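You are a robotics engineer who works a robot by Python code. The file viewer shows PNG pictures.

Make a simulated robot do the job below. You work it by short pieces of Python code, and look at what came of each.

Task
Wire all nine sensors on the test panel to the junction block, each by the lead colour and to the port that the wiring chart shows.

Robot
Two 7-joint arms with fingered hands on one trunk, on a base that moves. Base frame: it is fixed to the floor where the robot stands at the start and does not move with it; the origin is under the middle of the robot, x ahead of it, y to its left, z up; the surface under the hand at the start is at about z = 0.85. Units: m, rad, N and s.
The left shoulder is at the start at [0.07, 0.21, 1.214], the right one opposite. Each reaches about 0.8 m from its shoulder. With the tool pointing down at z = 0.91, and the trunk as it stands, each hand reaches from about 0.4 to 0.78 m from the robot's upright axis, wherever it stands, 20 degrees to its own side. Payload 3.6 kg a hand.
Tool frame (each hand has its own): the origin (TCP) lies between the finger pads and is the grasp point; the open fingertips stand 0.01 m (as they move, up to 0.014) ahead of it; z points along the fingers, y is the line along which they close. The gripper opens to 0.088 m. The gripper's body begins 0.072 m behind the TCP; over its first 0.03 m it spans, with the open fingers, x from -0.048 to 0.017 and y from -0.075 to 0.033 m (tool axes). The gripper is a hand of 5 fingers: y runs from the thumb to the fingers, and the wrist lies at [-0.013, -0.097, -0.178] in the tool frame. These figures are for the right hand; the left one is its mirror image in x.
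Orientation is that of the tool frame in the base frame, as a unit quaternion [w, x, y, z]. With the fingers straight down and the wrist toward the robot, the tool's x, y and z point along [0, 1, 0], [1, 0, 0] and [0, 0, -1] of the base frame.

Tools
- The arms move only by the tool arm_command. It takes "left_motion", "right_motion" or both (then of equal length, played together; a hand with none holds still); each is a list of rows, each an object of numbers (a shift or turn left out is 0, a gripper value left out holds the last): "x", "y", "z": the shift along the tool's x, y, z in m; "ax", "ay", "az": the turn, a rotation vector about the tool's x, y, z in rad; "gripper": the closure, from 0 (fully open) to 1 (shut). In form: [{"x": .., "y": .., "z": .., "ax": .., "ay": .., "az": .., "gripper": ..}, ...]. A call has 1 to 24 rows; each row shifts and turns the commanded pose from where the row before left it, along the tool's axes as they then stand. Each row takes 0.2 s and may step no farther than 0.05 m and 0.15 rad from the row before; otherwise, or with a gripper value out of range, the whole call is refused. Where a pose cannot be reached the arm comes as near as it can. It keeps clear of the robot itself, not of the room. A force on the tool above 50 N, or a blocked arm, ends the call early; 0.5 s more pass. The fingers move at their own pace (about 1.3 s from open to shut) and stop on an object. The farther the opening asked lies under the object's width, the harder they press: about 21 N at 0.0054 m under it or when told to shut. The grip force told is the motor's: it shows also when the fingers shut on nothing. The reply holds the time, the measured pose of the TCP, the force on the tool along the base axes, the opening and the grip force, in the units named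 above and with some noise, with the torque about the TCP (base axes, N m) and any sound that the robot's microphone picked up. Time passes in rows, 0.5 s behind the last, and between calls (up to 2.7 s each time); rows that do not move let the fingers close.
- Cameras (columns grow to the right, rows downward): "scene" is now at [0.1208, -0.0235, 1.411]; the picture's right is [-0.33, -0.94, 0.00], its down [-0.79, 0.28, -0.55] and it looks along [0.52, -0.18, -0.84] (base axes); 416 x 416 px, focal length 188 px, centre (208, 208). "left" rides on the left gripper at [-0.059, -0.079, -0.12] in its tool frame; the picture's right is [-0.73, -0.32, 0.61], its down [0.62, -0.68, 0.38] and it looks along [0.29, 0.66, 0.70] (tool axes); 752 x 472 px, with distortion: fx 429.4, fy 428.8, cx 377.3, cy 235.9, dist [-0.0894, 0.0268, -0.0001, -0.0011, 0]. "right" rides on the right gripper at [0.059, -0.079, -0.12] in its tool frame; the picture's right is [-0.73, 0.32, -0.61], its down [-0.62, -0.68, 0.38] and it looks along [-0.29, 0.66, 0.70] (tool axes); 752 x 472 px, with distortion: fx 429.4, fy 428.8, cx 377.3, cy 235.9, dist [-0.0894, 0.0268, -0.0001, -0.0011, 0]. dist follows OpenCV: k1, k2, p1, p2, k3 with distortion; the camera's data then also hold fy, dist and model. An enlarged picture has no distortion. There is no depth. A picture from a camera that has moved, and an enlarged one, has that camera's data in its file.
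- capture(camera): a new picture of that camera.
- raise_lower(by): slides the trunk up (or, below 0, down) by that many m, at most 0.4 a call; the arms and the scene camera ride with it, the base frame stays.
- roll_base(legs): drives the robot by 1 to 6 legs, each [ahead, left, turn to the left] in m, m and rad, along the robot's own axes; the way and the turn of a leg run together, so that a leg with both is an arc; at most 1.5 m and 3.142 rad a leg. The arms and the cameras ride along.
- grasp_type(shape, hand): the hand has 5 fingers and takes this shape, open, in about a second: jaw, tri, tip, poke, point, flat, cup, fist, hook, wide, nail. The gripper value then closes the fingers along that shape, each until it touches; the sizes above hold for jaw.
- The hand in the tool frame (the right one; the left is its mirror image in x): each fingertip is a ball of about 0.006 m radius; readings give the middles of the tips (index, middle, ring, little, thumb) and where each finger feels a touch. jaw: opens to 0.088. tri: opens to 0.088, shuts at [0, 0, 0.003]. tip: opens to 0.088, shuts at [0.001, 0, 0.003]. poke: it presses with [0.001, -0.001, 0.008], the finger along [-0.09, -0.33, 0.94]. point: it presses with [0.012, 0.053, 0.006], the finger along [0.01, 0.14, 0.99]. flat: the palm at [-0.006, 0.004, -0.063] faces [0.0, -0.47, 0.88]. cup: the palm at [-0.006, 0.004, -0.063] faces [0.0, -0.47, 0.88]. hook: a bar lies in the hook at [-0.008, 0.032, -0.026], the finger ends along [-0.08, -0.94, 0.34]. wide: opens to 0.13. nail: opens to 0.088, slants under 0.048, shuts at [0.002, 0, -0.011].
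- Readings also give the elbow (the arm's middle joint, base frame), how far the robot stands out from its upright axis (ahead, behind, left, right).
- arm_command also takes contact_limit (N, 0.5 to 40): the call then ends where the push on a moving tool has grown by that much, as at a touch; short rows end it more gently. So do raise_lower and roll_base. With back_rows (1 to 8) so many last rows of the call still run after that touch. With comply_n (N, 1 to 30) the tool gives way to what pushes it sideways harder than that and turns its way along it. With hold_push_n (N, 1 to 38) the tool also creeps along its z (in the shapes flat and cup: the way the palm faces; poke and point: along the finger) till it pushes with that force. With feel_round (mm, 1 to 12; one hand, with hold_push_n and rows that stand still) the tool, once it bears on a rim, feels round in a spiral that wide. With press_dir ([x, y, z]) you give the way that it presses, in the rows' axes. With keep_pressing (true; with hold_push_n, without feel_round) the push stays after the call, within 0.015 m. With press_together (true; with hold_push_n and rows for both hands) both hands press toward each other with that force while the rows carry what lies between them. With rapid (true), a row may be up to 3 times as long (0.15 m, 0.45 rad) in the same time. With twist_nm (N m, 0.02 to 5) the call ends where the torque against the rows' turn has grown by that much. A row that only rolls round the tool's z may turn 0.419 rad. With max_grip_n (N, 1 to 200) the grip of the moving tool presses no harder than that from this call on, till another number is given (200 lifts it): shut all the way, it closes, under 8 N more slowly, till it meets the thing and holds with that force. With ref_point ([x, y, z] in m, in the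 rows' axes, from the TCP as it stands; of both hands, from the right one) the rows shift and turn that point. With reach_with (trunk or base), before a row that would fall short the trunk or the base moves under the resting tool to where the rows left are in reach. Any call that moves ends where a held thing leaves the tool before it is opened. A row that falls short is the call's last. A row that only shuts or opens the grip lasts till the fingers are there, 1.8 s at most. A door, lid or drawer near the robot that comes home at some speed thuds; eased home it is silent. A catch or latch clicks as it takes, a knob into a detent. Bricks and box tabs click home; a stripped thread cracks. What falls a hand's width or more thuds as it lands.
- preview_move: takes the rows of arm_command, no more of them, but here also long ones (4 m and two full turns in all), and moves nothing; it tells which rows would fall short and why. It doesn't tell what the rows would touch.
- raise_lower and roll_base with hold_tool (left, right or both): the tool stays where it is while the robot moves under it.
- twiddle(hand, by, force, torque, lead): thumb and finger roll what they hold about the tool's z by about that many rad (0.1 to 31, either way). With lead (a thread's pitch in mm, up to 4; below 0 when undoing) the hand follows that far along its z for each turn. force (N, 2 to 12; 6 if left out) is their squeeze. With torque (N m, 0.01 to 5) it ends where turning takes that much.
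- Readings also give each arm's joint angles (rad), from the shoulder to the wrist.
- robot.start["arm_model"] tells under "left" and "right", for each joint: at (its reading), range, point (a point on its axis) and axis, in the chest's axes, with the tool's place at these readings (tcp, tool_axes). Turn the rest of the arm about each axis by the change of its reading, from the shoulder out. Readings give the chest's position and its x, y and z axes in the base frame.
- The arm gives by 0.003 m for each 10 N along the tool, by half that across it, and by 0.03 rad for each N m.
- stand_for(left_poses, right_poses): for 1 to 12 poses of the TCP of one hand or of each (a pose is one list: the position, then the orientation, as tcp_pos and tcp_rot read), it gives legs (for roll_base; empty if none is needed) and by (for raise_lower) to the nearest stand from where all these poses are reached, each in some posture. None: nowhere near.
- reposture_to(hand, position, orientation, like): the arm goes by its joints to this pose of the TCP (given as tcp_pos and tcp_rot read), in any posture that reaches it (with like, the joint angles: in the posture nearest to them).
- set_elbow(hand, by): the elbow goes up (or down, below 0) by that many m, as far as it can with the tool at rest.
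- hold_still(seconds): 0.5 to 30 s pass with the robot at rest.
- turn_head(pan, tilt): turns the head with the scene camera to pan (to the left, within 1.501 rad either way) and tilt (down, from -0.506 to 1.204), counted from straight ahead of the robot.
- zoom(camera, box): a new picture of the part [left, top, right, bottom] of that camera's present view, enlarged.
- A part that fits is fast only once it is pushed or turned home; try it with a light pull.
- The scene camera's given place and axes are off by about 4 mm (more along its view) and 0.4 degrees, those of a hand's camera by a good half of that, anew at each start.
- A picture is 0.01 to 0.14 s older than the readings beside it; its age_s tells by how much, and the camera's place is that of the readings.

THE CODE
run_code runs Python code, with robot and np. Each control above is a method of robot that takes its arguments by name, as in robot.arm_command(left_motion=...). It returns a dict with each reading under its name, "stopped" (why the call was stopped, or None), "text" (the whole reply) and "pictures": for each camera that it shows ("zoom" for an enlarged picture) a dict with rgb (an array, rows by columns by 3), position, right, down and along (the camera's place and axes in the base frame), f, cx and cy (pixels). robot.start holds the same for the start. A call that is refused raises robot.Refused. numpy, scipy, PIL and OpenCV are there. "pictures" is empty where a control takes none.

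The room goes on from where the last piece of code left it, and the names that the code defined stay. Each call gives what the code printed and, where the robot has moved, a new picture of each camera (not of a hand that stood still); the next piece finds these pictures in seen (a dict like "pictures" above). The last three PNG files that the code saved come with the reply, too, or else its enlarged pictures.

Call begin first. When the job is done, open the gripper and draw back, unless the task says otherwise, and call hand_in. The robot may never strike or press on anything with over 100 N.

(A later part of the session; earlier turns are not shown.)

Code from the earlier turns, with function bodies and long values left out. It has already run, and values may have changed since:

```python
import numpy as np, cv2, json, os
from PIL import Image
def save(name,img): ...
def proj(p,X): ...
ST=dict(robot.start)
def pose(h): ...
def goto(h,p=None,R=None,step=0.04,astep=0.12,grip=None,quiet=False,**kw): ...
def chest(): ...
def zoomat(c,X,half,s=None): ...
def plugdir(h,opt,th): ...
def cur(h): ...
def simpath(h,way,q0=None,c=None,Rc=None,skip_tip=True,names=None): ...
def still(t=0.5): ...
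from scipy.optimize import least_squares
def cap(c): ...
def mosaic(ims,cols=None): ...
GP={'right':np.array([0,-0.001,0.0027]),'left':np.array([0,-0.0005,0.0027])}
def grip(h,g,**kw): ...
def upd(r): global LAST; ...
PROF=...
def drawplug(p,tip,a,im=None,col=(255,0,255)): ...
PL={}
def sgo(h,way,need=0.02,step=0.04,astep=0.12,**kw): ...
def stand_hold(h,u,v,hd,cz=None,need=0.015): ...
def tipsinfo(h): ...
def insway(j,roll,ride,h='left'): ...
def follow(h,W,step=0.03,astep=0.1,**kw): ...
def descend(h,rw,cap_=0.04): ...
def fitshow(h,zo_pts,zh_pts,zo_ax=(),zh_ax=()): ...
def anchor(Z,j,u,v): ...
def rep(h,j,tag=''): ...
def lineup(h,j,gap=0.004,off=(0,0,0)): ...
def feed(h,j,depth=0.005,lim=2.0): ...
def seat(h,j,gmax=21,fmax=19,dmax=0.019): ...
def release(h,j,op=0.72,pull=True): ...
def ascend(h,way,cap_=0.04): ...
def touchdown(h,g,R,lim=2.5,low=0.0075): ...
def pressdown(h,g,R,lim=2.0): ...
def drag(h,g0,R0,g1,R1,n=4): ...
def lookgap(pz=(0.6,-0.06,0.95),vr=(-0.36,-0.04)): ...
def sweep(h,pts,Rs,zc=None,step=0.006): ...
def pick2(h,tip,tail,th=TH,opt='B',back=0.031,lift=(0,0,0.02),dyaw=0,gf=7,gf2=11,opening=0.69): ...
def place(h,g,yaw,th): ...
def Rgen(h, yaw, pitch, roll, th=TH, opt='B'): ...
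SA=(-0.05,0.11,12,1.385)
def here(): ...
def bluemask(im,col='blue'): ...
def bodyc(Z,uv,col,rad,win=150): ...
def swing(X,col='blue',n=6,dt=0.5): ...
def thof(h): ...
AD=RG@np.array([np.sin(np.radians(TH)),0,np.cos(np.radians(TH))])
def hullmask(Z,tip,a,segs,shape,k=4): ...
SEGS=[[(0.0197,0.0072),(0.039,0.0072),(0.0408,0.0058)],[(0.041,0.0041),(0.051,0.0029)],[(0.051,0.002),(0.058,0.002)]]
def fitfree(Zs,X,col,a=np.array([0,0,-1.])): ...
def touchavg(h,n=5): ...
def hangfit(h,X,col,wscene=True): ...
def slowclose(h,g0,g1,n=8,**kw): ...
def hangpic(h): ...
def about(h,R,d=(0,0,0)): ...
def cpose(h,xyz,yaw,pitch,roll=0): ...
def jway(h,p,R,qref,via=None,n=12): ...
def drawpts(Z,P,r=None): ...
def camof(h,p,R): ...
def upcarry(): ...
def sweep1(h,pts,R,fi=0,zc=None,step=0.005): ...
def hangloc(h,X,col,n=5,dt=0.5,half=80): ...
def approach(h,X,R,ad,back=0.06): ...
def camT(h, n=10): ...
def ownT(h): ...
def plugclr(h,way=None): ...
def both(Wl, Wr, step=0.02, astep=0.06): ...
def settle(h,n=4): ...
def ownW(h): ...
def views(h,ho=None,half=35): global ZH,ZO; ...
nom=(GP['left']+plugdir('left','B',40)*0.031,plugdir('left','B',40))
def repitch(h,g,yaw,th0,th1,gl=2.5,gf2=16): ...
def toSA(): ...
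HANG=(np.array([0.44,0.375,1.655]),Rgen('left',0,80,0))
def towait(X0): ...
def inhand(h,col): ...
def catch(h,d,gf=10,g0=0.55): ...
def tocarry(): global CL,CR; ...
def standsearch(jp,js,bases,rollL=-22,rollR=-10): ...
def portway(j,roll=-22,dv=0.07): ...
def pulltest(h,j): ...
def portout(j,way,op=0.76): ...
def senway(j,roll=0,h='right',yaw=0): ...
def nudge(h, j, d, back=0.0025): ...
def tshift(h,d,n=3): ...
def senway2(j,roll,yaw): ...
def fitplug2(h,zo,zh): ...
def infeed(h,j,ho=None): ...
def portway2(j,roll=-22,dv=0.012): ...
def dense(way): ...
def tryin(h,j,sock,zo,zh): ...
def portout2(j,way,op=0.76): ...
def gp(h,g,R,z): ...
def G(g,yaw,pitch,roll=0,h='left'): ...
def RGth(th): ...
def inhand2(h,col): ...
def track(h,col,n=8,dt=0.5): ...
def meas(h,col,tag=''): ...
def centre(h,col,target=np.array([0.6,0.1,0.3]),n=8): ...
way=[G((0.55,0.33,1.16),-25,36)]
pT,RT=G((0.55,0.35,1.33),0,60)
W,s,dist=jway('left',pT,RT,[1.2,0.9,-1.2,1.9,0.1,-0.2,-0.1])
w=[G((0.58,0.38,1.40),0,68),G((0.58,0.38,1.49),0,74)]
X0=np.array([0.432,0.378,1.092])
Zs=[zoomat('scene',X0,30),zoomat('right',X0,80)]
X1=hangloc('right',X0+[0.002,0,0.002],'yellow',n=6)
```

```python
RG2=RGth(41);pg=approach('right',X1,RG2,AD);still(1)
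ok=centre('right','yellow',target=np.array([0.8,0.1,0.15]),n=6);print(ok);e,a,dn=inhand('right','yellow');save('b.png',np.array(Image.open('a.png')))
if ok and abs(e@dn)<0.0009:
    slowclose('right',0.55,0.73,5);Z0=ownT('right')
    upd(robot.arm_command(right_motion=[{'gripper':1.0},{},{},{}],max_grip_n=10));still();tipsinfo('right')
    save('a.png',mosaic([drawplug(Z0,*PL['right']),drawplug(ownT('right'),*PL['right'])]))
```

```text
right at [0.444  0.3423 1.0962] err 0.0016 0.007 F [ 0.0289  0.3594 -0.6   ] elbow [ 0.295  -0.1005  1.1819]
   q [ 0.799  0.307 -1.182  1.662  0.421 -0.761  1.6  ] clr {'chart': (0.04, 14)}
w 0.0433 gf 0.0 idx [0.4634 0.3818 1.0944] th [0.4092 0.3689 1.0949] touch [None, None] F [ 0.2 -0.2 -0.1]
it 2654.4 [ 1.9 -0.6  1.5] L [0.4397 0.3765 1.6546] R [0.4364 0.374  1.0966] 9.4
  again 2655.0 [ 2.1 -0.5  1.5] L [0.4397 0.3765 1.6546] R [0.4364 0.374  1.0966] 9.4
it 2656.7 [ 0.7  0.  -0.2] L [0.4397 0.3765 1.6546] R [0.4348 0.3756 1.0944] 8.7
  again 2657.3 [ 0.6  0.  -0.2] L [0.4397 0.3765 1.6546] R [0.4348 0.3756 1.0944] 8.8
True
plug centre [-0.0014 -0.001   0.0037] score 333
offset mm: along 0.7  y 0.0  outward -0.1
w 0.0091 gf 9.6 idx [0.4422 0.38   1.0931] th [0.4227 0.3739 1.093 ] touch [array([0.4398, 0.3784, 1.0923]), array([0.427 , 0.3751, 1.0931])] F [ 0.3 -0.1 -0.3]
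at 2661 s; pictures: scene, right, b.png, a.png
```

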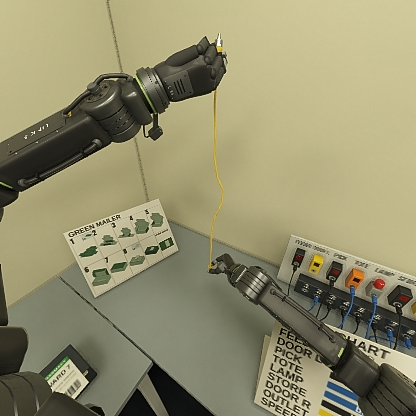

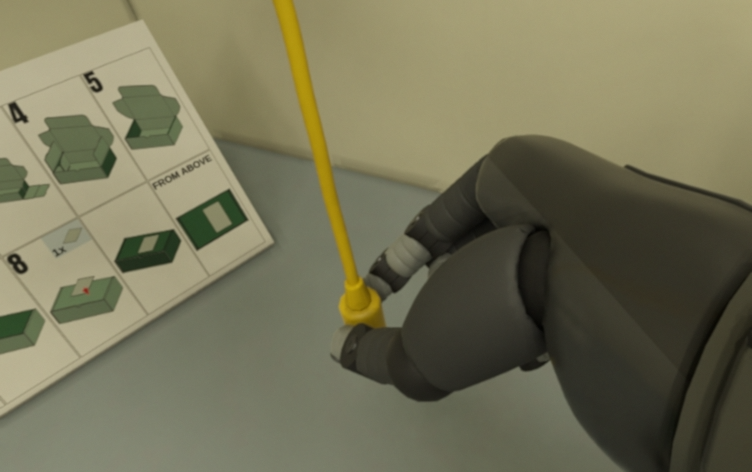

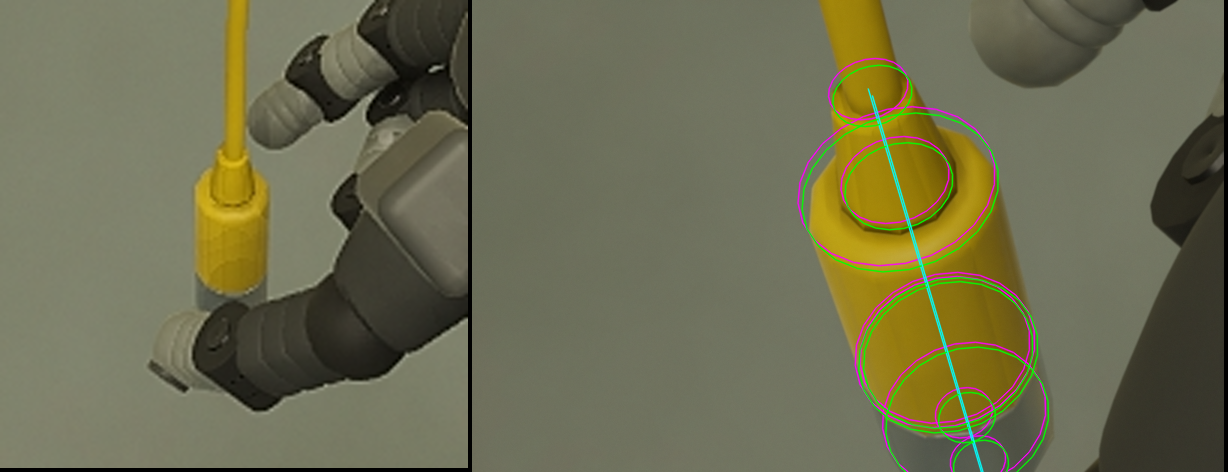

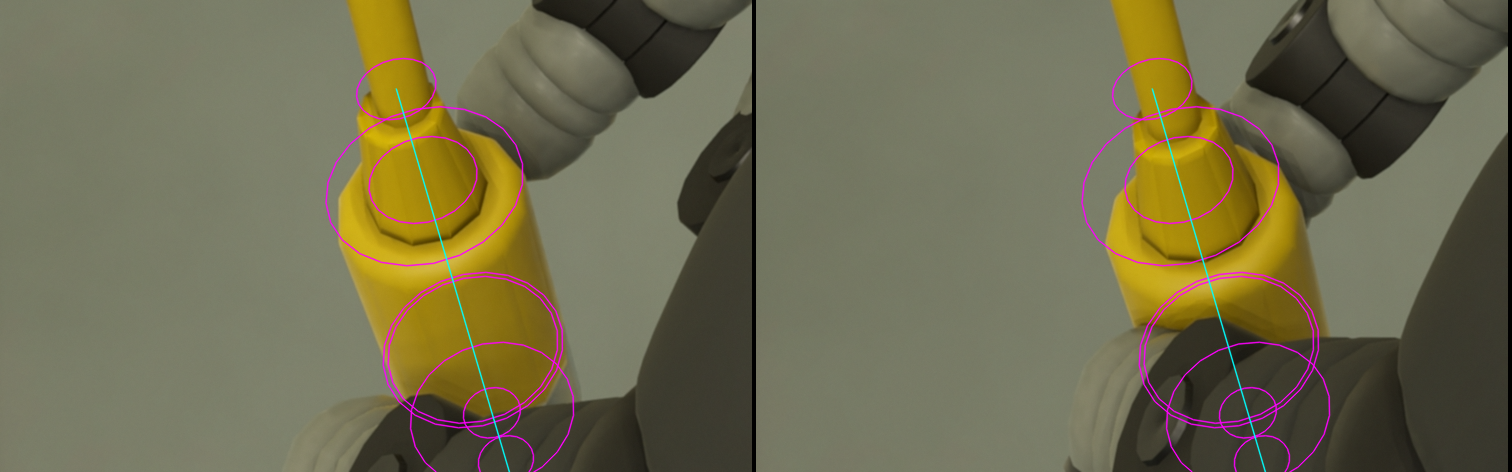

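```python
Z0=ownT('right')
for g in(14,18,21):
    upd(robot.arm_command(right_motion=[{'gripper':1.0},{},{}],max_grip_n=g));still(1);tipsinfo('right')
print(LAST.get('right_touch'),ST['right_fingertips'])
save('b.png',mosaic([drawplug(Z0,*PL['right']),drawplug(ownT('right'),*PL['right'])]))
assert ST['right_width']>0.005
tocarry();PL['left']=nom
standsearch(9,1,[(u,v,hd,cz) for (u,hd) in((0.12,-20),(0.135,-10),(0.14,0)) for v in(0.09,0.13) for cz in(1.335,)])
```

```text
w 0.0081 gf 14.1 idx [0.4422 0.38   1.0931] th [0.4235 0.3747 1.0928] touch [array([0.4404, 0.3794, 1.0937]), array([0.4262, 0.3755, 1.0937])] F [-0.2  0.1  0. ]
w 0.0072 gf 18.5 idx [0.4422 0.38   1.0931] th [0.4235 0.3747 1.0928] touch [array([0.4398, 0.3796, 1.0937]), array([0.4259, 0.3756, 1.0941])] F [-0.  -0.1 -0.1]
w 0.0061 gf 20.8 idx [0.4414 0.3808 1.0927] th [0.423  0.375  1.0939] touch [array([0.44  , 0.3799, 1.0934]), array([0.4278, 0.376 , 1.0942])] F [-0.1  0.1  0.1]
[[0.0013, 0.0061, 0.003], None, None, None, [0.0011, -0.0067, 0.0016]] [[0.0012, 0.0077, 0.0039], [-0.0071, -0.0019, -0.0498], [-0.0215, -0.0043, -0.0554], [-0.0309, -0.0048, -0.0587], [0.0009, -0.0116, 0.0019]]
left at [0.4381 0.4287 1.5185] err 0.0027 0.006 F [ 0.3404 -0.6116  0.6   ] elbow [-0.0008  0.6375  1.4104]
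   q [ 1.836  1.374 -1.525  2.103 -0.033  0.065  0.077] clr {}
right at [0.4457 0.3271 1.1943] err 0.0006 0.000 F [ 0.136  -0.0387  0.    ] elbow [ 0.3249 -0.1084  1.225 ]
   q [ 0.951  0.353 -1.107  1.838  0.578 -0.984  1.607] clr {}
right q1 [ 1.1333  0.9666 -0.7465  1.9059  1.8624 -0.8624 -1.6868] sim {'err': np.float64(0.0001), 'mg': 0.45, 'cl': {}, 'q': array([ 1.2969,  1.0425, -0.9729,  1.9062,  1.9828, -0.7485, -1.7443]), 'mincl': 0.108} score 0.105 hands 0.34..0.37 zmin 1.20
STOPPED: stopped in row 8 (right hand): the held thing left the tool; the commanded pose is now the measured one
Traceback (most recent call last):
  File "code328", line 7, in <module>
    tocarry();PL['left']=nom
    ~~~~~~~^^
  File "code193", line 7, in tocarry
    follow('right',W,step=0.02,astep=0.06)
    ~~~~~~^^^^^^^^^^^^^^^^^^^^^^^^^^^^^^^^
  File "code62", line 11, in follow
    if r['stopped']: raise RuntimeError(r['stopped'])
                     ^^^^^^^^^^^^^^^^^^^^^^^^^^^^^^^^
RuntimeError: stopped in row 8 (right hand): the held thing left the tool; the commanded pose is now the measured one
at 2679 s; pictures: scene, right, left, b.png
```

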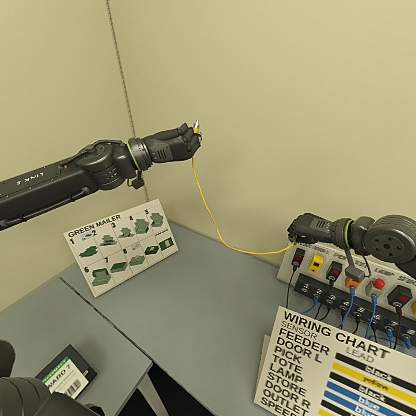

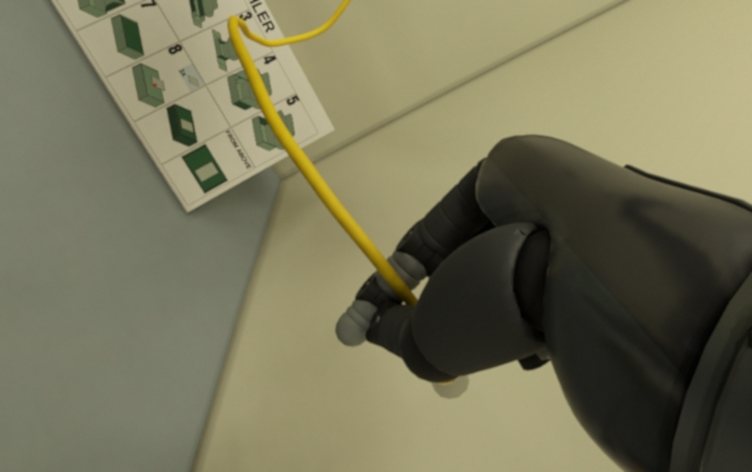

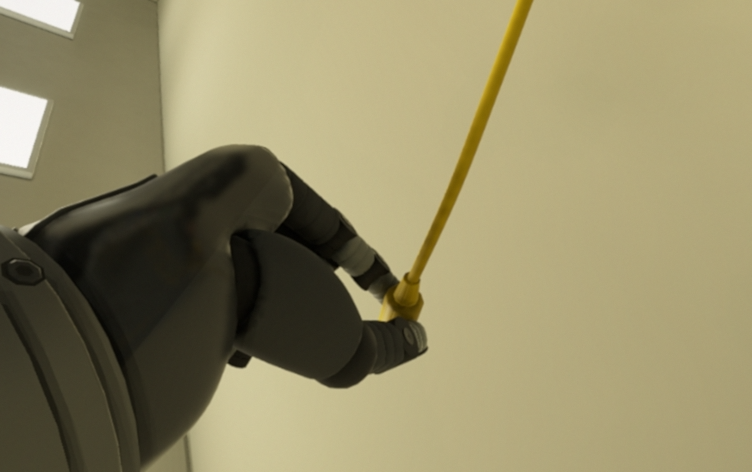

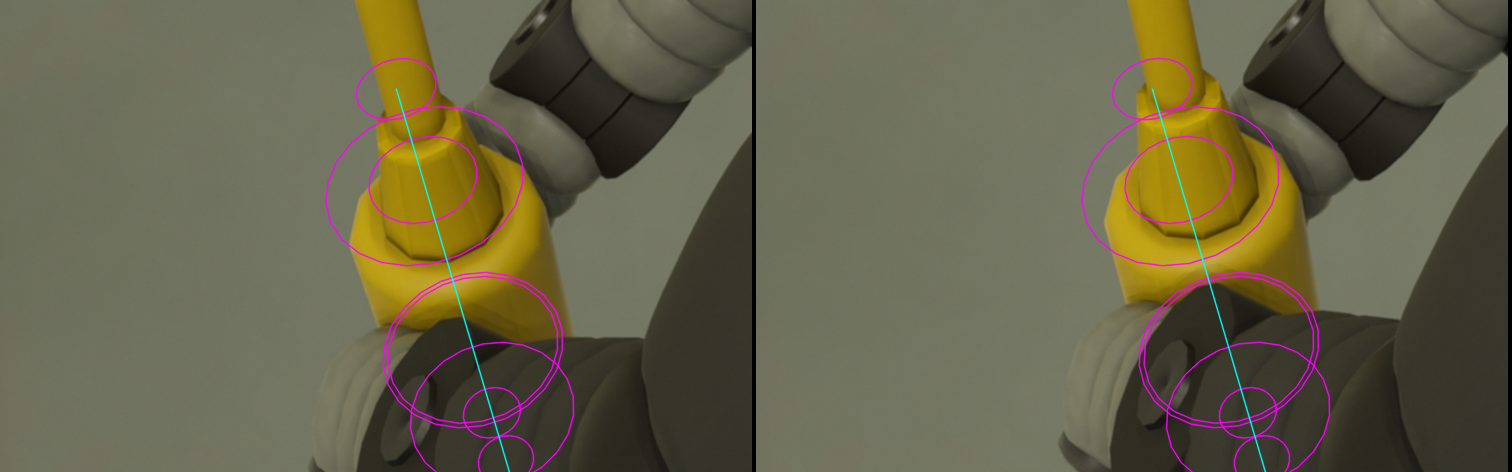

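```python
tipsinfo('right');tipsinfo('left');print(pose('right')[0],cur('right'),pose('left')[0],LAST.get('right_touch'))
S=cap('scene');save('a.png',zoomat('scene',pose('right')[0],30,S)['rgb'])
p,R=pose('right');print(R@plugdir('right','B',41))
```

```text
w 0.0044 gf 13.7 idx [0.4988 0.159  1.2668] th [0.5067 0.1712 1.274 ] touch [None, None] F [-0.1  0.1  0.1]
w 0.0075 gf 9.0 idx [0.4441 0.4189 1.5189] th [0.4414 0.4398 1.5199] touch [array([0.443 , 0.4215, 1.5195]), array([0.4425, 0.4358, 1.5195])] F [-0.1  0.  -0.2]
[0.5044 0.1702 1.269 ] [ 1.365  0.846 -1.285  1.885  1.508 -0.66  -0.387] [0.4398 0.4283 1.519 ] None
[ 0.9327  0.1081 -0.3441]
at 2682 s; pictures: a.png
```

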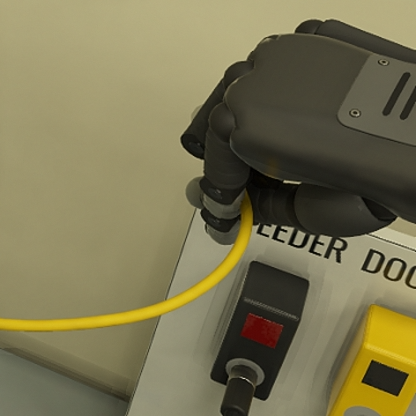

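```python
W,s,dist=jway('right',np.array([0.4457,0.3271,1.194]),RG2,[0.951,0.353,-1.107,1.838,0.578,-0.984,1.607]);assert s['err']<0.003 and s['mincl']>0.03
follow('right',W,step=0.008,astep=0.04)
sgo('left',[(np.array([0.44,0.40,1.60]),Rgen('left',2,74,0))],step=0.01,astep=0.04)
sgo('right',[(np.array([0.437,0.372,1.13]),RG2)],step=0.008)
sgo('left',[HANG],step=0.008,astep=0.04);tipsinfo('left');tipsinfo('right')
save('a.png',zoomat('scene',[0.436,0.376,1.12],35)['rgb'])
```

```text
right q1 [ 0.9512  0.3523 -1.1071  1.8214  0.5882 -0.9645  1.5948] sim {'err': np.float64(0.0), 'mg': 0.45, 'cl': {}, 'q': array([ 0.9598,  0.3563, -1.1176,  1.8214,  0.5897, -0.9591,  1.6044]), 'mincl': 0.106} score 0.105 hands 0.34..0.36 zmin 1.19
right at [0.4456 0.3276 1.1926] err 0.0015
   q [ 0.949  0.354 -1.11   1.834  0.578 -0.972  1.607] clr {}
left at [0.4403 0.3995 1.6004] err 0.0007 0.004 F [ 0.0775  0.272  -0.7   ] elbow [0.0337 0.6324 1.4379]
   q [ 1.977  1.25  -1.506  2.042 -0.033  0.009  0.105] clr {}
right at [0.4371 0.3721 1.1305] err 0.0005 0.002 F [-0.5243 -0.2918  1.    ] elbow [ 0.3046 -0.074   1.1955]
   q [ 0.864  0.222 -1.18   1.655  0.421 -0.857  1.628] clr {'chart': (0.07, 13)}
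left at [0.4415 0.3716 1.6552] err 0.0037 0.007 F [ 0.1846 -0.1261 -0.4   ] elbow [0.0621 0.622  1.4537]
   q [ 1.986  1.134 -1.417  1.97  -0.045 -0.019  0.094] clr {}
w 0.0070 gf 9.4 idx [0.4452 0.362  1.6577] th [0.4426 0.3821 1.6556] touch [array([0.4448, 0.3651, 1.6576]), array([0.4438, 0.3777, 1.6571])] F [-0.1  0.  -0.2]
w 0.0001 gf 9.3 idx [0.4242 0.3695 1.1373] th [0.4438 0.3691 1.1278] touch [None, None] F [-0.1  0.1  0.1]
at 2700 s; pictures: scene, right, left, a.png
```

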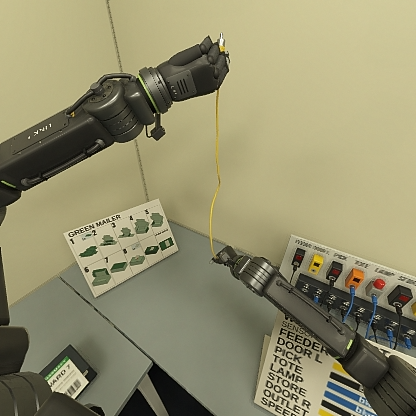

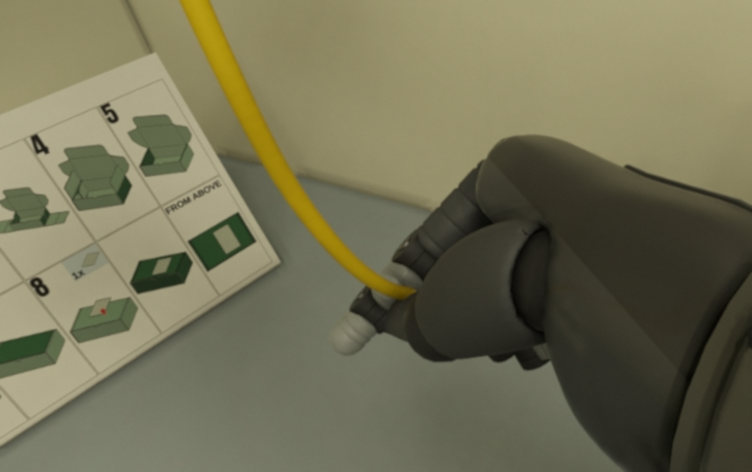

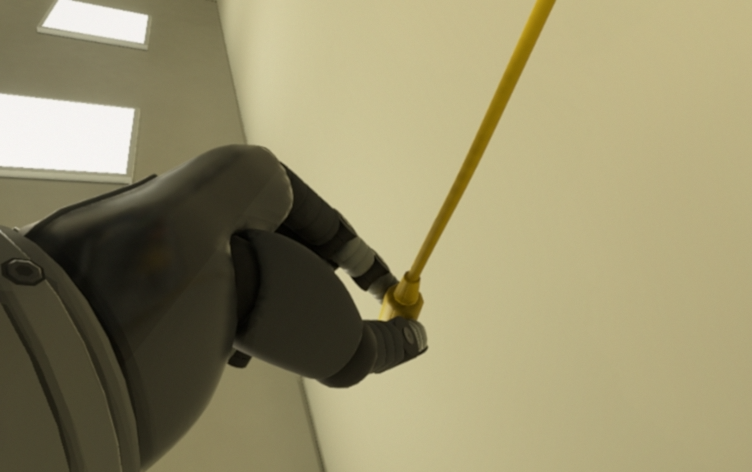

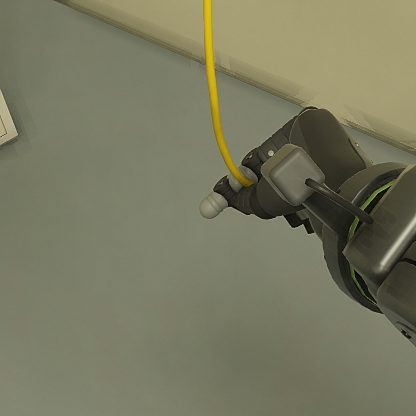

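```python
upd(robot.arm_command(right_motion=[{'gripper':float(g)} for g in np.linspace(0.95,0.4,15)],max_grip_n=10));still(2)
tipsinfo('left');tipsinfo('right');print(LAST.get('right_touch'));A=zoomat('scene',[0.436,0.376,1.12],35)['rgb'];B=cap('right')['rgb']
save('a.png',mosaic([A,B]))
```

```text
w 0.0069 gf 8.7 idx [0.4452 0.362  1.6576] th [0.4432 0.3816 1.6563] touch [array([0.445 , 0.3647, 1.6567]), array([0.4436, 0.3781, 1.6568])] F [-0.   0.  -0.4]
w 0.0542 gf 0.2 idx [0.4677 0.3822 1.1285] th [0.404  0.3671 1.1276] touch [None, None] F [-0.1 -0.2 -0. ]
None
at 2709 s; pictures: scene, right, a.png
```

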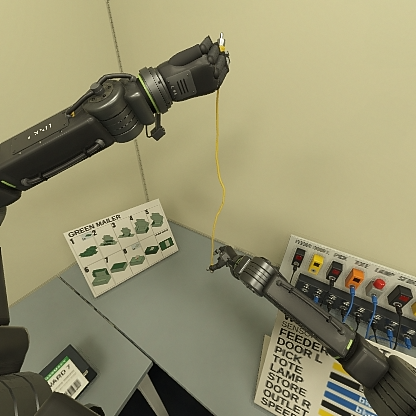

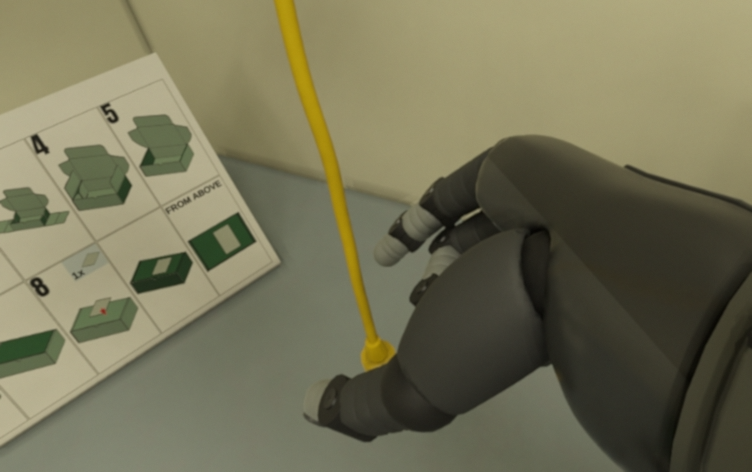

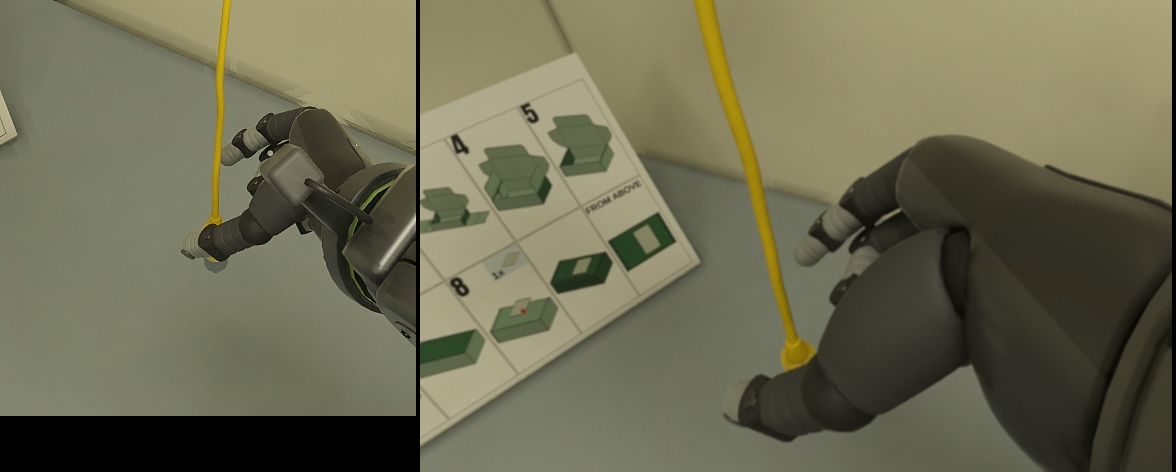

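```python
grip('right',0.48);goto('right',np.array([0.437,0.371,1.095]),RG2,step=0.005);still(10)
ok=centre('right','yellow',target=np.array([0.3,0.1,0.45]),n=7);print(ok);e,a,dn=inhand('right','yellow');save('b.png',np.array(Image.open('a.png')))
if ok and 0.0001<e@dn<0.0009:
    slowclose('right',0.55,0.73,5);Z0=ownT('right')
    upd(robot.arm_command(right_motion=[{'gripper':1.0},{},{},{}],max_grip_n=10));still();tipsinfo('right')
    save('a.png',mosaic([drawplug(Z0,*PL['right']),drawplug(ownT('right'),*PL['right'])]))
```

```text
right at [0.4373 0.3709 1.0945] err 0.0006 0.002 F [-0.0684  0.5342 -0.8   ] elbow [ 0.2942 -0.0723  1.1818]
it 2722.1 [1.9 1.2 0.6] L [0.4414 0.3717 1.6552] R [0.4376 0.3707 1.0943] 8.8
  again 2722.7 [2.8 1.9 1.1] L [0.4414 0.3717 1.6552] R [0.4376 0.3707 1.0943] 9.6
it 2726.7 [2.8 1.9 1.1] L [0.4414 0.3717 1.6552] R [0.4376 0.3707 1.0943] 8.9
  again 2727.3 [2.  1.3 0.7] L [0.4414 0.3717 1.6552] R [0.4376 0.3707 1.0943] 8.6
it 2729.1 [0.6 0.4 0.1] L [0.4414 0.3717 1.6551] R [0.4372 0.3709 1.0957] 8.4
  again 2729.7 [1.2 0.9 0.5] L [0.4414 0.3717 1.6551] R [0.4372 0.3709 1.0957] 9.3
True
plug centre [-0.0013 -0.0003  0.0042] score 335
offset mm: along 0.9  y 0.7  outward 0.3
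w 0.0095 gf 9.4 idx [0.4459 0.3767 1.095 ] th [0.4276 0.3693 1.0948] touch [array([0.4433, 0.3751, 1.0954]), array([0.4311, 0.372 , 1.0947])] F [ 0.2  0.3 -0.1]
at 2734 s; pictures: scene, right, b.png, a.png
```

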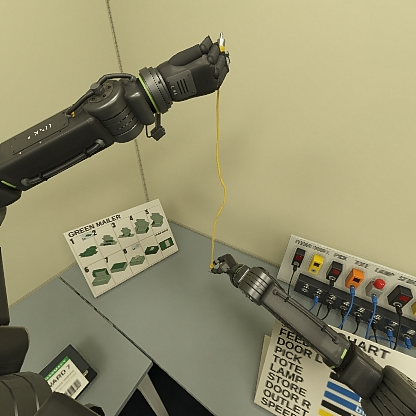

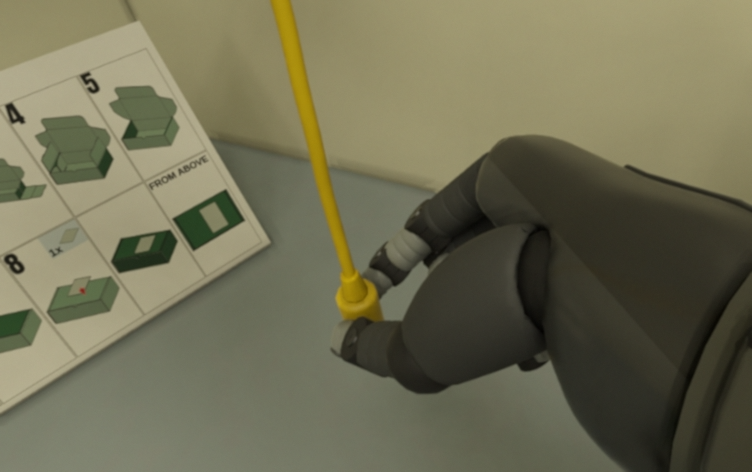

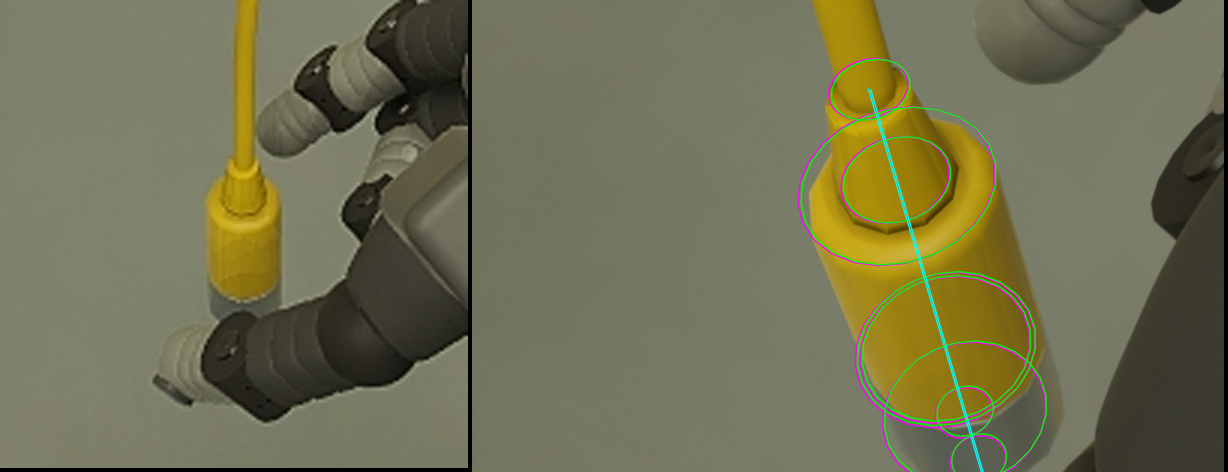

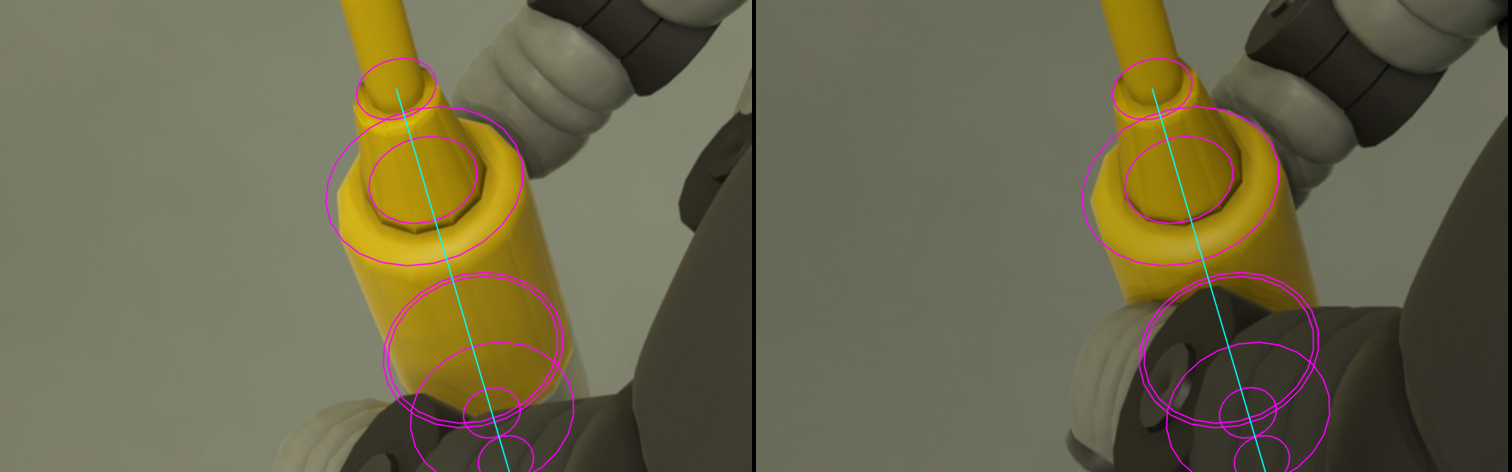

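```python
upd(robot.arm_command(right_motion=[{'gripper':1.0},{},{}],max_grip_n=14));still(1);tipsinfo('right');save('b.png',drawplug(ownT('right'),*PL['right']))
tocarry();PL['left']=nom
standsearch(9,1,[(u,v,hd,cz) for (u,hd) in((0.12,-20),(0.135,-10),(0.14,0)) for v in(0.09,0.13) for cz in(1.335,)])
```

```text
w 0.0096 gf 14.0 idx [0.4464 0.3759 1.0935] th [0.4263 0.3745 1.0993] touch [array([0.4433, 0.3762, 1.0953]), array([0.4295, 0.3741, 1.0975])] F [0.2 0.1 0. ]
left at [0.4382 0.4298 1.5203] err 0.0018 0.003 F [-0.5152  0.5144 -0.6   ] elbow [-0.0008  0.6378  1.4134]
   q [ 1.881  1.379 -1.566  2.11  -0.042  0.058  0.096] clr {}
right at [0.4494 0.3223 1.195 ] err 0.0011 0.000 F [-0.1756  0.9323 -0.2   ] elbow [ 0.3224 -0.1155  1.2228]
   q [ 0.948  0.37  -1.101  1.841  0.59  -0.969  1.595] clr {}
right q1 [ 1.1826  0.9944 -0.817   1.9064  1.8998 -0.8234 -1.7025] sim {'err': np.float64(0.0001), 'mg': 0.46, 'cl': {}, 'q': array([ 1.2957,  1.0421, -0.9712,  1.9066,  1.9811, -0.749 , -1.7428]), 'mincl': 0.111} score 0.107 hands 0.35..0.37 zmin 1.20
right at [0.5195 0.0974 1.3841] err 0.0011
   q [ 1.318  1.049 -0.993  1.925  1.965 -0.738 -1.716] clr {}
left q1 [ 1.4238  1.0943 -1.2238  2.342   0.4373 -0.8609 -0.2861] sim {'err': np.float64(0.0002), 'mg': 0.17, 'cl': {}, 'q': array([ 1.8969,  1.1125, -1.7505,  2.342 ,  0.3256, -0.7778, -0.0046]), 'mincl': 0.303} score 0.199 hands 0.28..0.36 zmin 1.39
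left at [0.4553 0.3721 1.3945] err 0.0034
   q [ 1.888  1.126 -1.735  2.349  0.337 -0.775 -0.019] clr {}
w 0.0070 gf 9.1 idx [0.4632 0.365  1.3942] th [0.4533 0.382  1.3943] touch [array([0.4619, 0.3674, 1.3938]), array([0.4555, 0.3787, 1.394 ])] F [-0.3  0.1 -0.3]
w 0.0040 gf 14.3 idx [0.5192 0.0919 1.3844] th [0.5151 0.1013 1.3915] touch [None, None] F [0.2 0.1 0. ]
(0.12, 0.09, -20, 1.335) L (0.103, 0.02, array([ 0.9,  0.9, -1.8,  1.7, -1.2, -0.5,  1.7])) R (0.038, 0.52, array([ 1.3,  0.1, -1.7,  1.5,  1. , -0.6, -0.6]))
(0.12, 0.13, -20, 1.335) L (0.103, 0.25, array([ 0.5,  0.8, -1.2,  1.6, -0.8, -0.2,  1. ])) R (0.038, 0.44, array([ 1.6,  0.1, -2.1,  1.5,  1. , -0.3, -0.3]))
(0.135, 0.09, -10, 1.335) L (0.103, 0.02, array([ 1.3,  0.5, -2.3,  1.6, -1.1, -0.7,  1.9])) R (0.024, 0.35, array([ 1.1,  0.4, -1.5,  1.7,  0.8, -0.8, -0.5]))
(0.135, 0.13, -10, 1.335) L (0.103, 0.29, array([ 0.8,  0.6, -1.5,  1.5, -1. , -0.3,  1.2])) R (0.037, 0.48, array([ 1.2,  0.5, -1.6,  1.8,  0.8, -0.7, -0.5]))
(0.14, 0.09, 0, 1.335) L (0.103, 0.38, array([ 0.7,  0.5, -1.4,  1.5, -0.6, -0. ,  0.7])) R (0.038, 0.35, array([ 1.3,  0.6, -1.7,  1.9,  0.6, -0.8, -0.2]))
(0.14, 0.13, 0, 1.335) L (0.103, 0.44, array([ 0.6,  0.4, -1.3,  1.4,  0.3, -0.1, -0.3])) R (0.038, 0.31, array([ 1.3,  0.7, -1.7,  2. ,  0.7, -0.7, -0.3]))
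at 2756 s; pictures: scene, right, left, b.png, a.png
```

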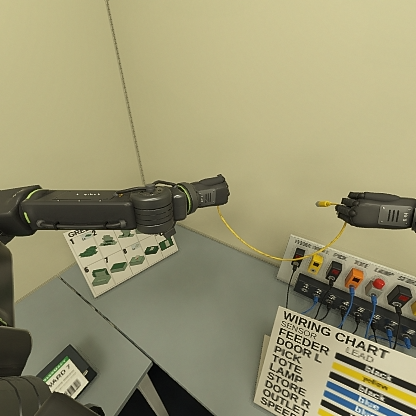

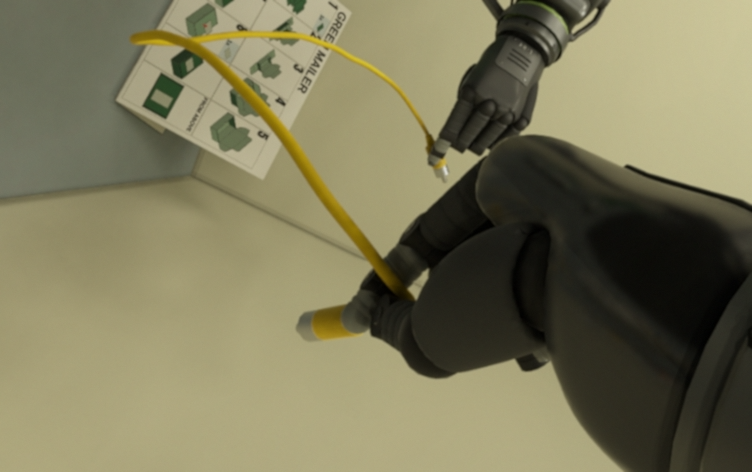

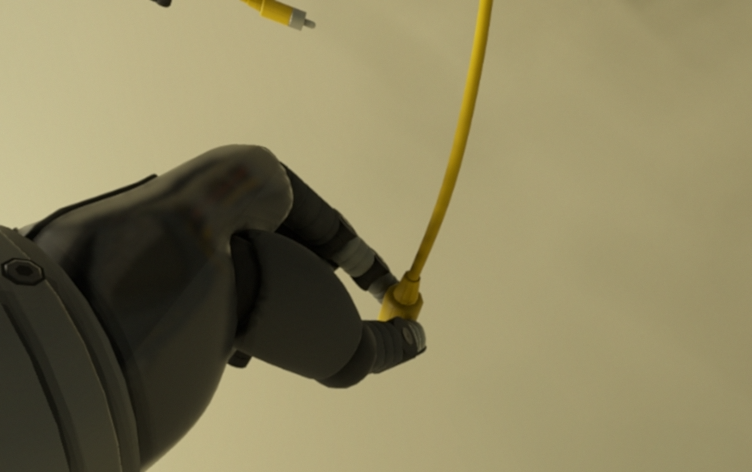

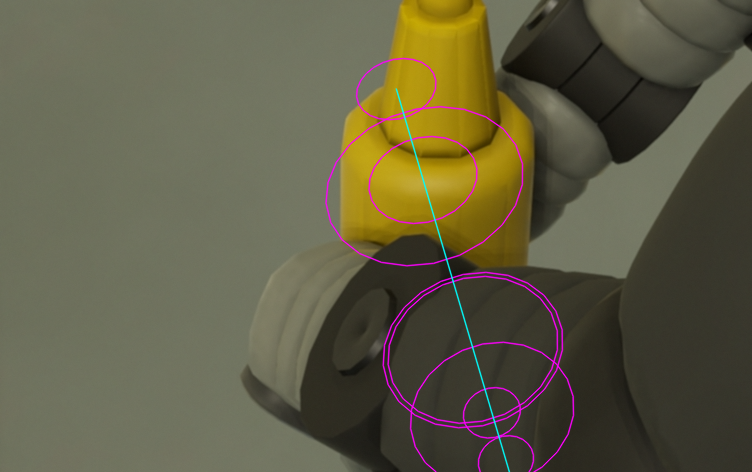

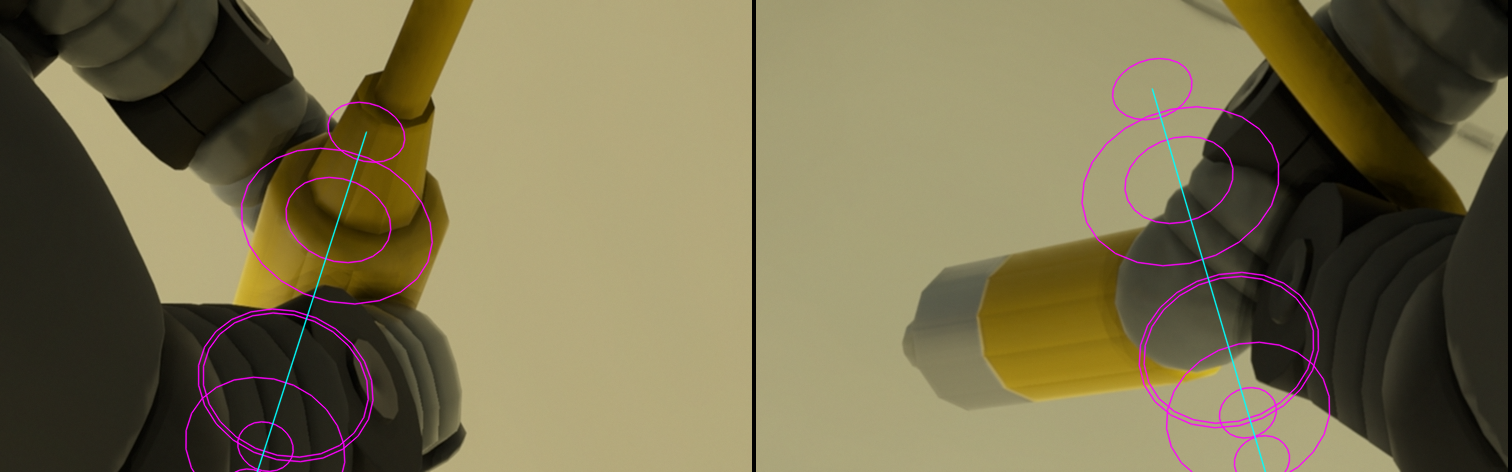

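```python
W,s,dist=jway('left',np.array([0.44,0.43,1.52]),Rgen('left',3,66,0),[1.88,1.379,-1.566,2.11,0.1,0.0,-0.05]);assert s['err']<0.003 and dist.max()<0.42
follow('left',W,step=0.012,astep=0.05)
W,s,dist=jway('right',np.array([0.4457,0.3271,1.194]),RG2,[0.951,0.353,-1.107,1.838,0.578,-0.984,1.607]);assert s['err']<0.003 and s['mincl']>0.03
follow('right',W,step=0.008,astep=0.04)
sgo('left',[(np.array([0.44,0.40,1.60]),Rgen('left',2,74,0))],step=0.01,astep=0.04)
sgo('right',[(np.array([0.437,0.372,1.17]),RG2)],step=0.008)
sgo('left',[HANG],step=0.008,astep=0.04);tipsinfo('left');tipsinfo('right')
A=zoomat('scene',[0.436,0.376,1.14],35)['rgb']
upd(robot.arm_command(right_motion=[{'gripper':float(g)} for g in np.linspace(0.95,0.4,15)],max_grip_n=10));still(2)
save('a.png',mosaic([A,zoomat('scene',[0.436,0.376,1.14],35)['rgb']]))
```

```text
left q1 [ 1.8642  1.3702 -1.559   2.0878  0.0999  0.0721 -0.0522] sim {'err': np.float64(0.0001), 'mg': 0.19, 'cl': {}, 'q': array([ 1.8706,  1.3702, -1.5658,  2.0878,  0.1131,  0.0721, -0.0646]), 'mincl': 0.304} score 0.202 hands 0.28..0.37 zmin 1.41
left at [0.4376 0.4302 1.5192] err 0.0025
   q [ 1.792  1.382 -1.485  2.107  0.094  0.061 -0.056] clr {}
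right q1 [ 0.9507  0.3521 -1.1073  1.825   0.5866 -0.9676  1.597 ] sim {'err': np.float64(0.0001), 'mg': 0.47, 'cl': {}, 'q': array([ 0.9828,  0.3665, -1.1459,  1.8251,  0.5917, -0.9483,  1.6324]), 'mincl': 0.107} score 0.104 hands 0.34..0.37 zmin 1.19
right at [0.4457 0.3287 1.1947] err 0.0017
   q [ 0.969  0.361 -1.129  1.836  0.585 -0.965  1.627] clr {}
left at [0.4423 0.3989 1.6003] err 0.0026 0.007 F [-0.2621 -0.1459 -0.5   ] elbow [0.0355 0.6322 1.4369]
   q [ 1.983  1.244 -1.513  2.033  0.07   0.014 -0.005] clr {}
right at [0.4345 0.3725 1.1694] err 0.0027 0.008 F [0.2135 0.2333 0.3   ] elbow [ 0.3212 -0.0717  1.2141]
   q [ 0.948  0.234 -1.176  1.712  0.494 -0.93   1.649] clr {}
left at [0.4394 0.3747 1.6559] err 0.0011 0.005 F [ 0.6702  0.0297 -0.3   ] elbow [0.0607 0.6193 1.4528]
   q [ 2.004  1.141 -1.431  1.965  0.068 -0.002 -0.005] clr {}
w 0.0076 gf 9.5 idx [0.4422 0.3654 1.6579] th [0.4415 0.3844 1.6576] touch [array([0.4416, 0.3675, 1.6569]), array([0.4419, 0.3806, 1.6579])] F [-0.3  0.1 -0.3]
w 0.0042 gf 14.4 idx [0.4301 0.3719 1.1726] th [0.4407 0.3686 1.168 ] touch [None, None] F [0.2 0.1 0. ]
at 2791 s; pictures: scene, right, left, a.png
```

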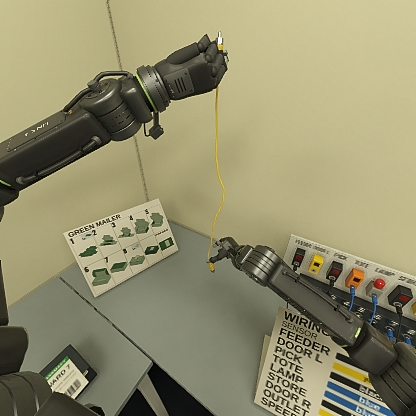

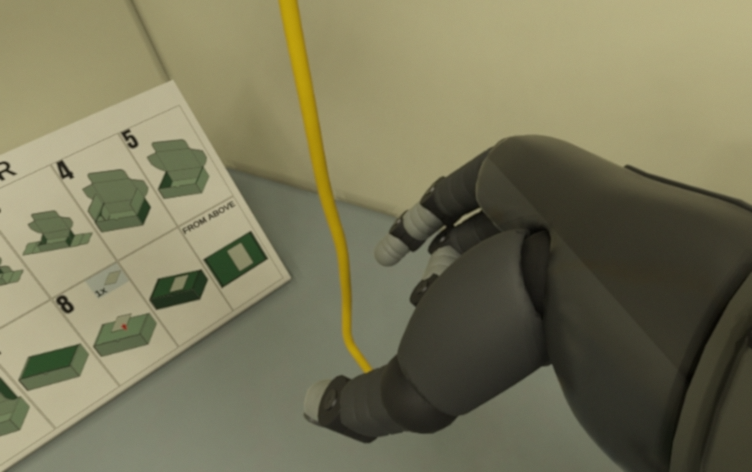

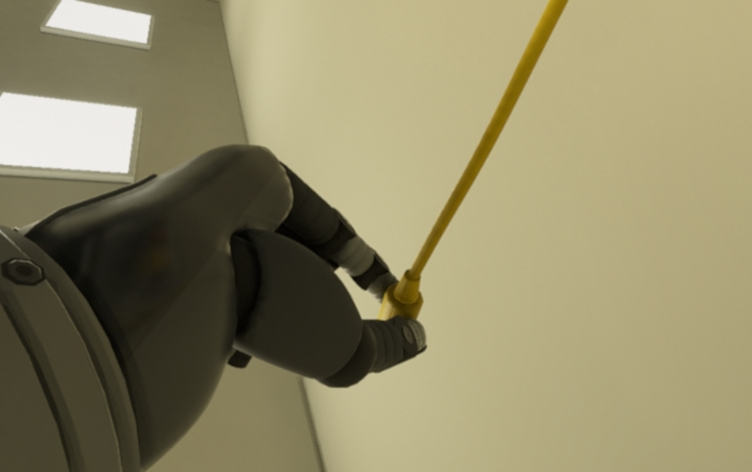

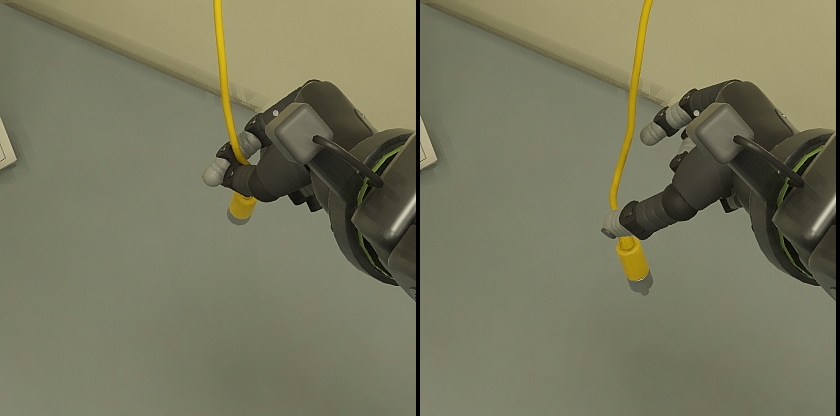

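```python
p,R=pose('right');sgo('right',[(p-AD*0.05,R)],step=0.01);grip('right',0.48)
X0=np.array([0.435,0.372,1.097]);sgo('right',[(X0-RG2@GP['right']-AD*0.05,RG2)],step=0.01,need=0.015);still(15)
Zs=[zoomat('scene',X0+[0,0,0.01],30),zoomat('right',X0,90)]
save('a.png',mosaic([drawplug(Z,X0+[0,0,-0.030],np.array([0,0,-1.])) for Z in Zs]));print(SEGS,PROF)
```

```text
right at [0.4478 0.3223 1.1677] err 0.0028 0.002 F [ 0.8457 -0.9026 -0.6   ] elbow [ 0.3211 -0.1185  1.2198]
   q [ 0.935  0.387 -1.161  1.817  0.562 -0.895  1.62 ] clr {}
right at [0.4469 0.3208 1.1014] err 0.0028 0.005 F [-0.3009 -0.2819  0.2   ] elbow [ 0.2943 -0.124   1.193 ]
   q [ 0.808  0.375 -1.183  1.717  0.452 -0.759  1.595] clr {'chart': (0.032, 30)}
[[(0.0197, 0.0072), (0.039, 0.0072), (0.0408, 0.0058)], [(0.041, 0.0041), (0.051, 0.0029)], [(0.051, 0.002), (0.058, 0.002)]] [(0.0025, 0.0024), (0.01, 0.0024), (0.01, 0.0069), (0.0195, 0.0069), (0.0195, 0.0073), (0.0405, 0.0073), (0.041, 0.004), (0.051, 0.0028)]
at 2810 s; pictures: scene, right, a.png
```

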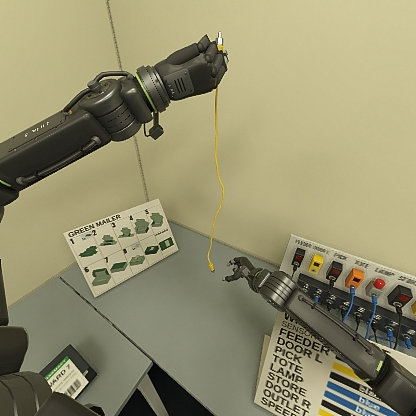

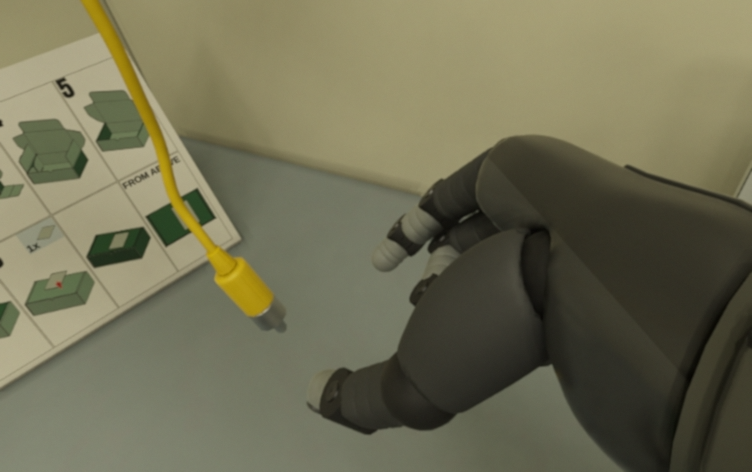

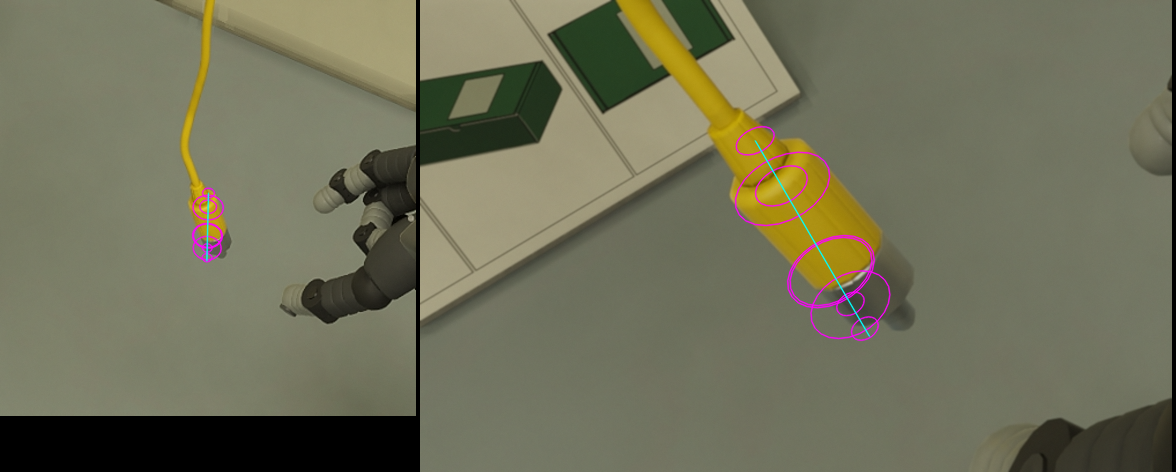

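```python
def fitdir(Zs,pts,X):
    def un(x):
        a=np.array([x[3],x[4],-1.]);a/=np.linalg.norm(a);return X+x[:3],a
    def res(x):
        c,a=un(x);r=[]
        for k,(Z,P) in enumerate(zip(Zs,pts)):
            for u,v,s in P:
                off=x[5:8] if k==0 else 0
                r+=list((proj(Z,c+off+a*(0.030-s))-[u,v])/(1.5 if k==0 else 3))
        return np.array(r+list(x[5:8]/0.0015))
    s=least_squares(res,np.zeros(8));c,a=un(s.x);print('centre',c,'dir',a,'tilt %.1f'%np.degrees(np.arccos(-a[2])),'cost %.1f'%s.cost)
    save('a.png',mosaic([drawplug(Zs[0],c+s.x[5:8]+a*0.03,a),drawplug(Zs[1],c+a*0.03,a)]));return c,a
Xc,ad=fitdir(Zs,[[(196,186,0.051),(222,252,0.0025)],[(307,121,0.051),(344,163,0.041),(425,255,0.0195),(457,289,0.010),(480,314,0.0025)]],X0)
print(RG2.T@ad,AD)
```

```text
centre [0.437  0.373  1.0988] dir [ 0.0758 -0.2629 -0.9618] tilt 15.9 cost 2.0
[-0.9052  0.0147  0.4248] [-0.225   0.9744 -0.    ]
at 2810 s; pictures: a.png
```

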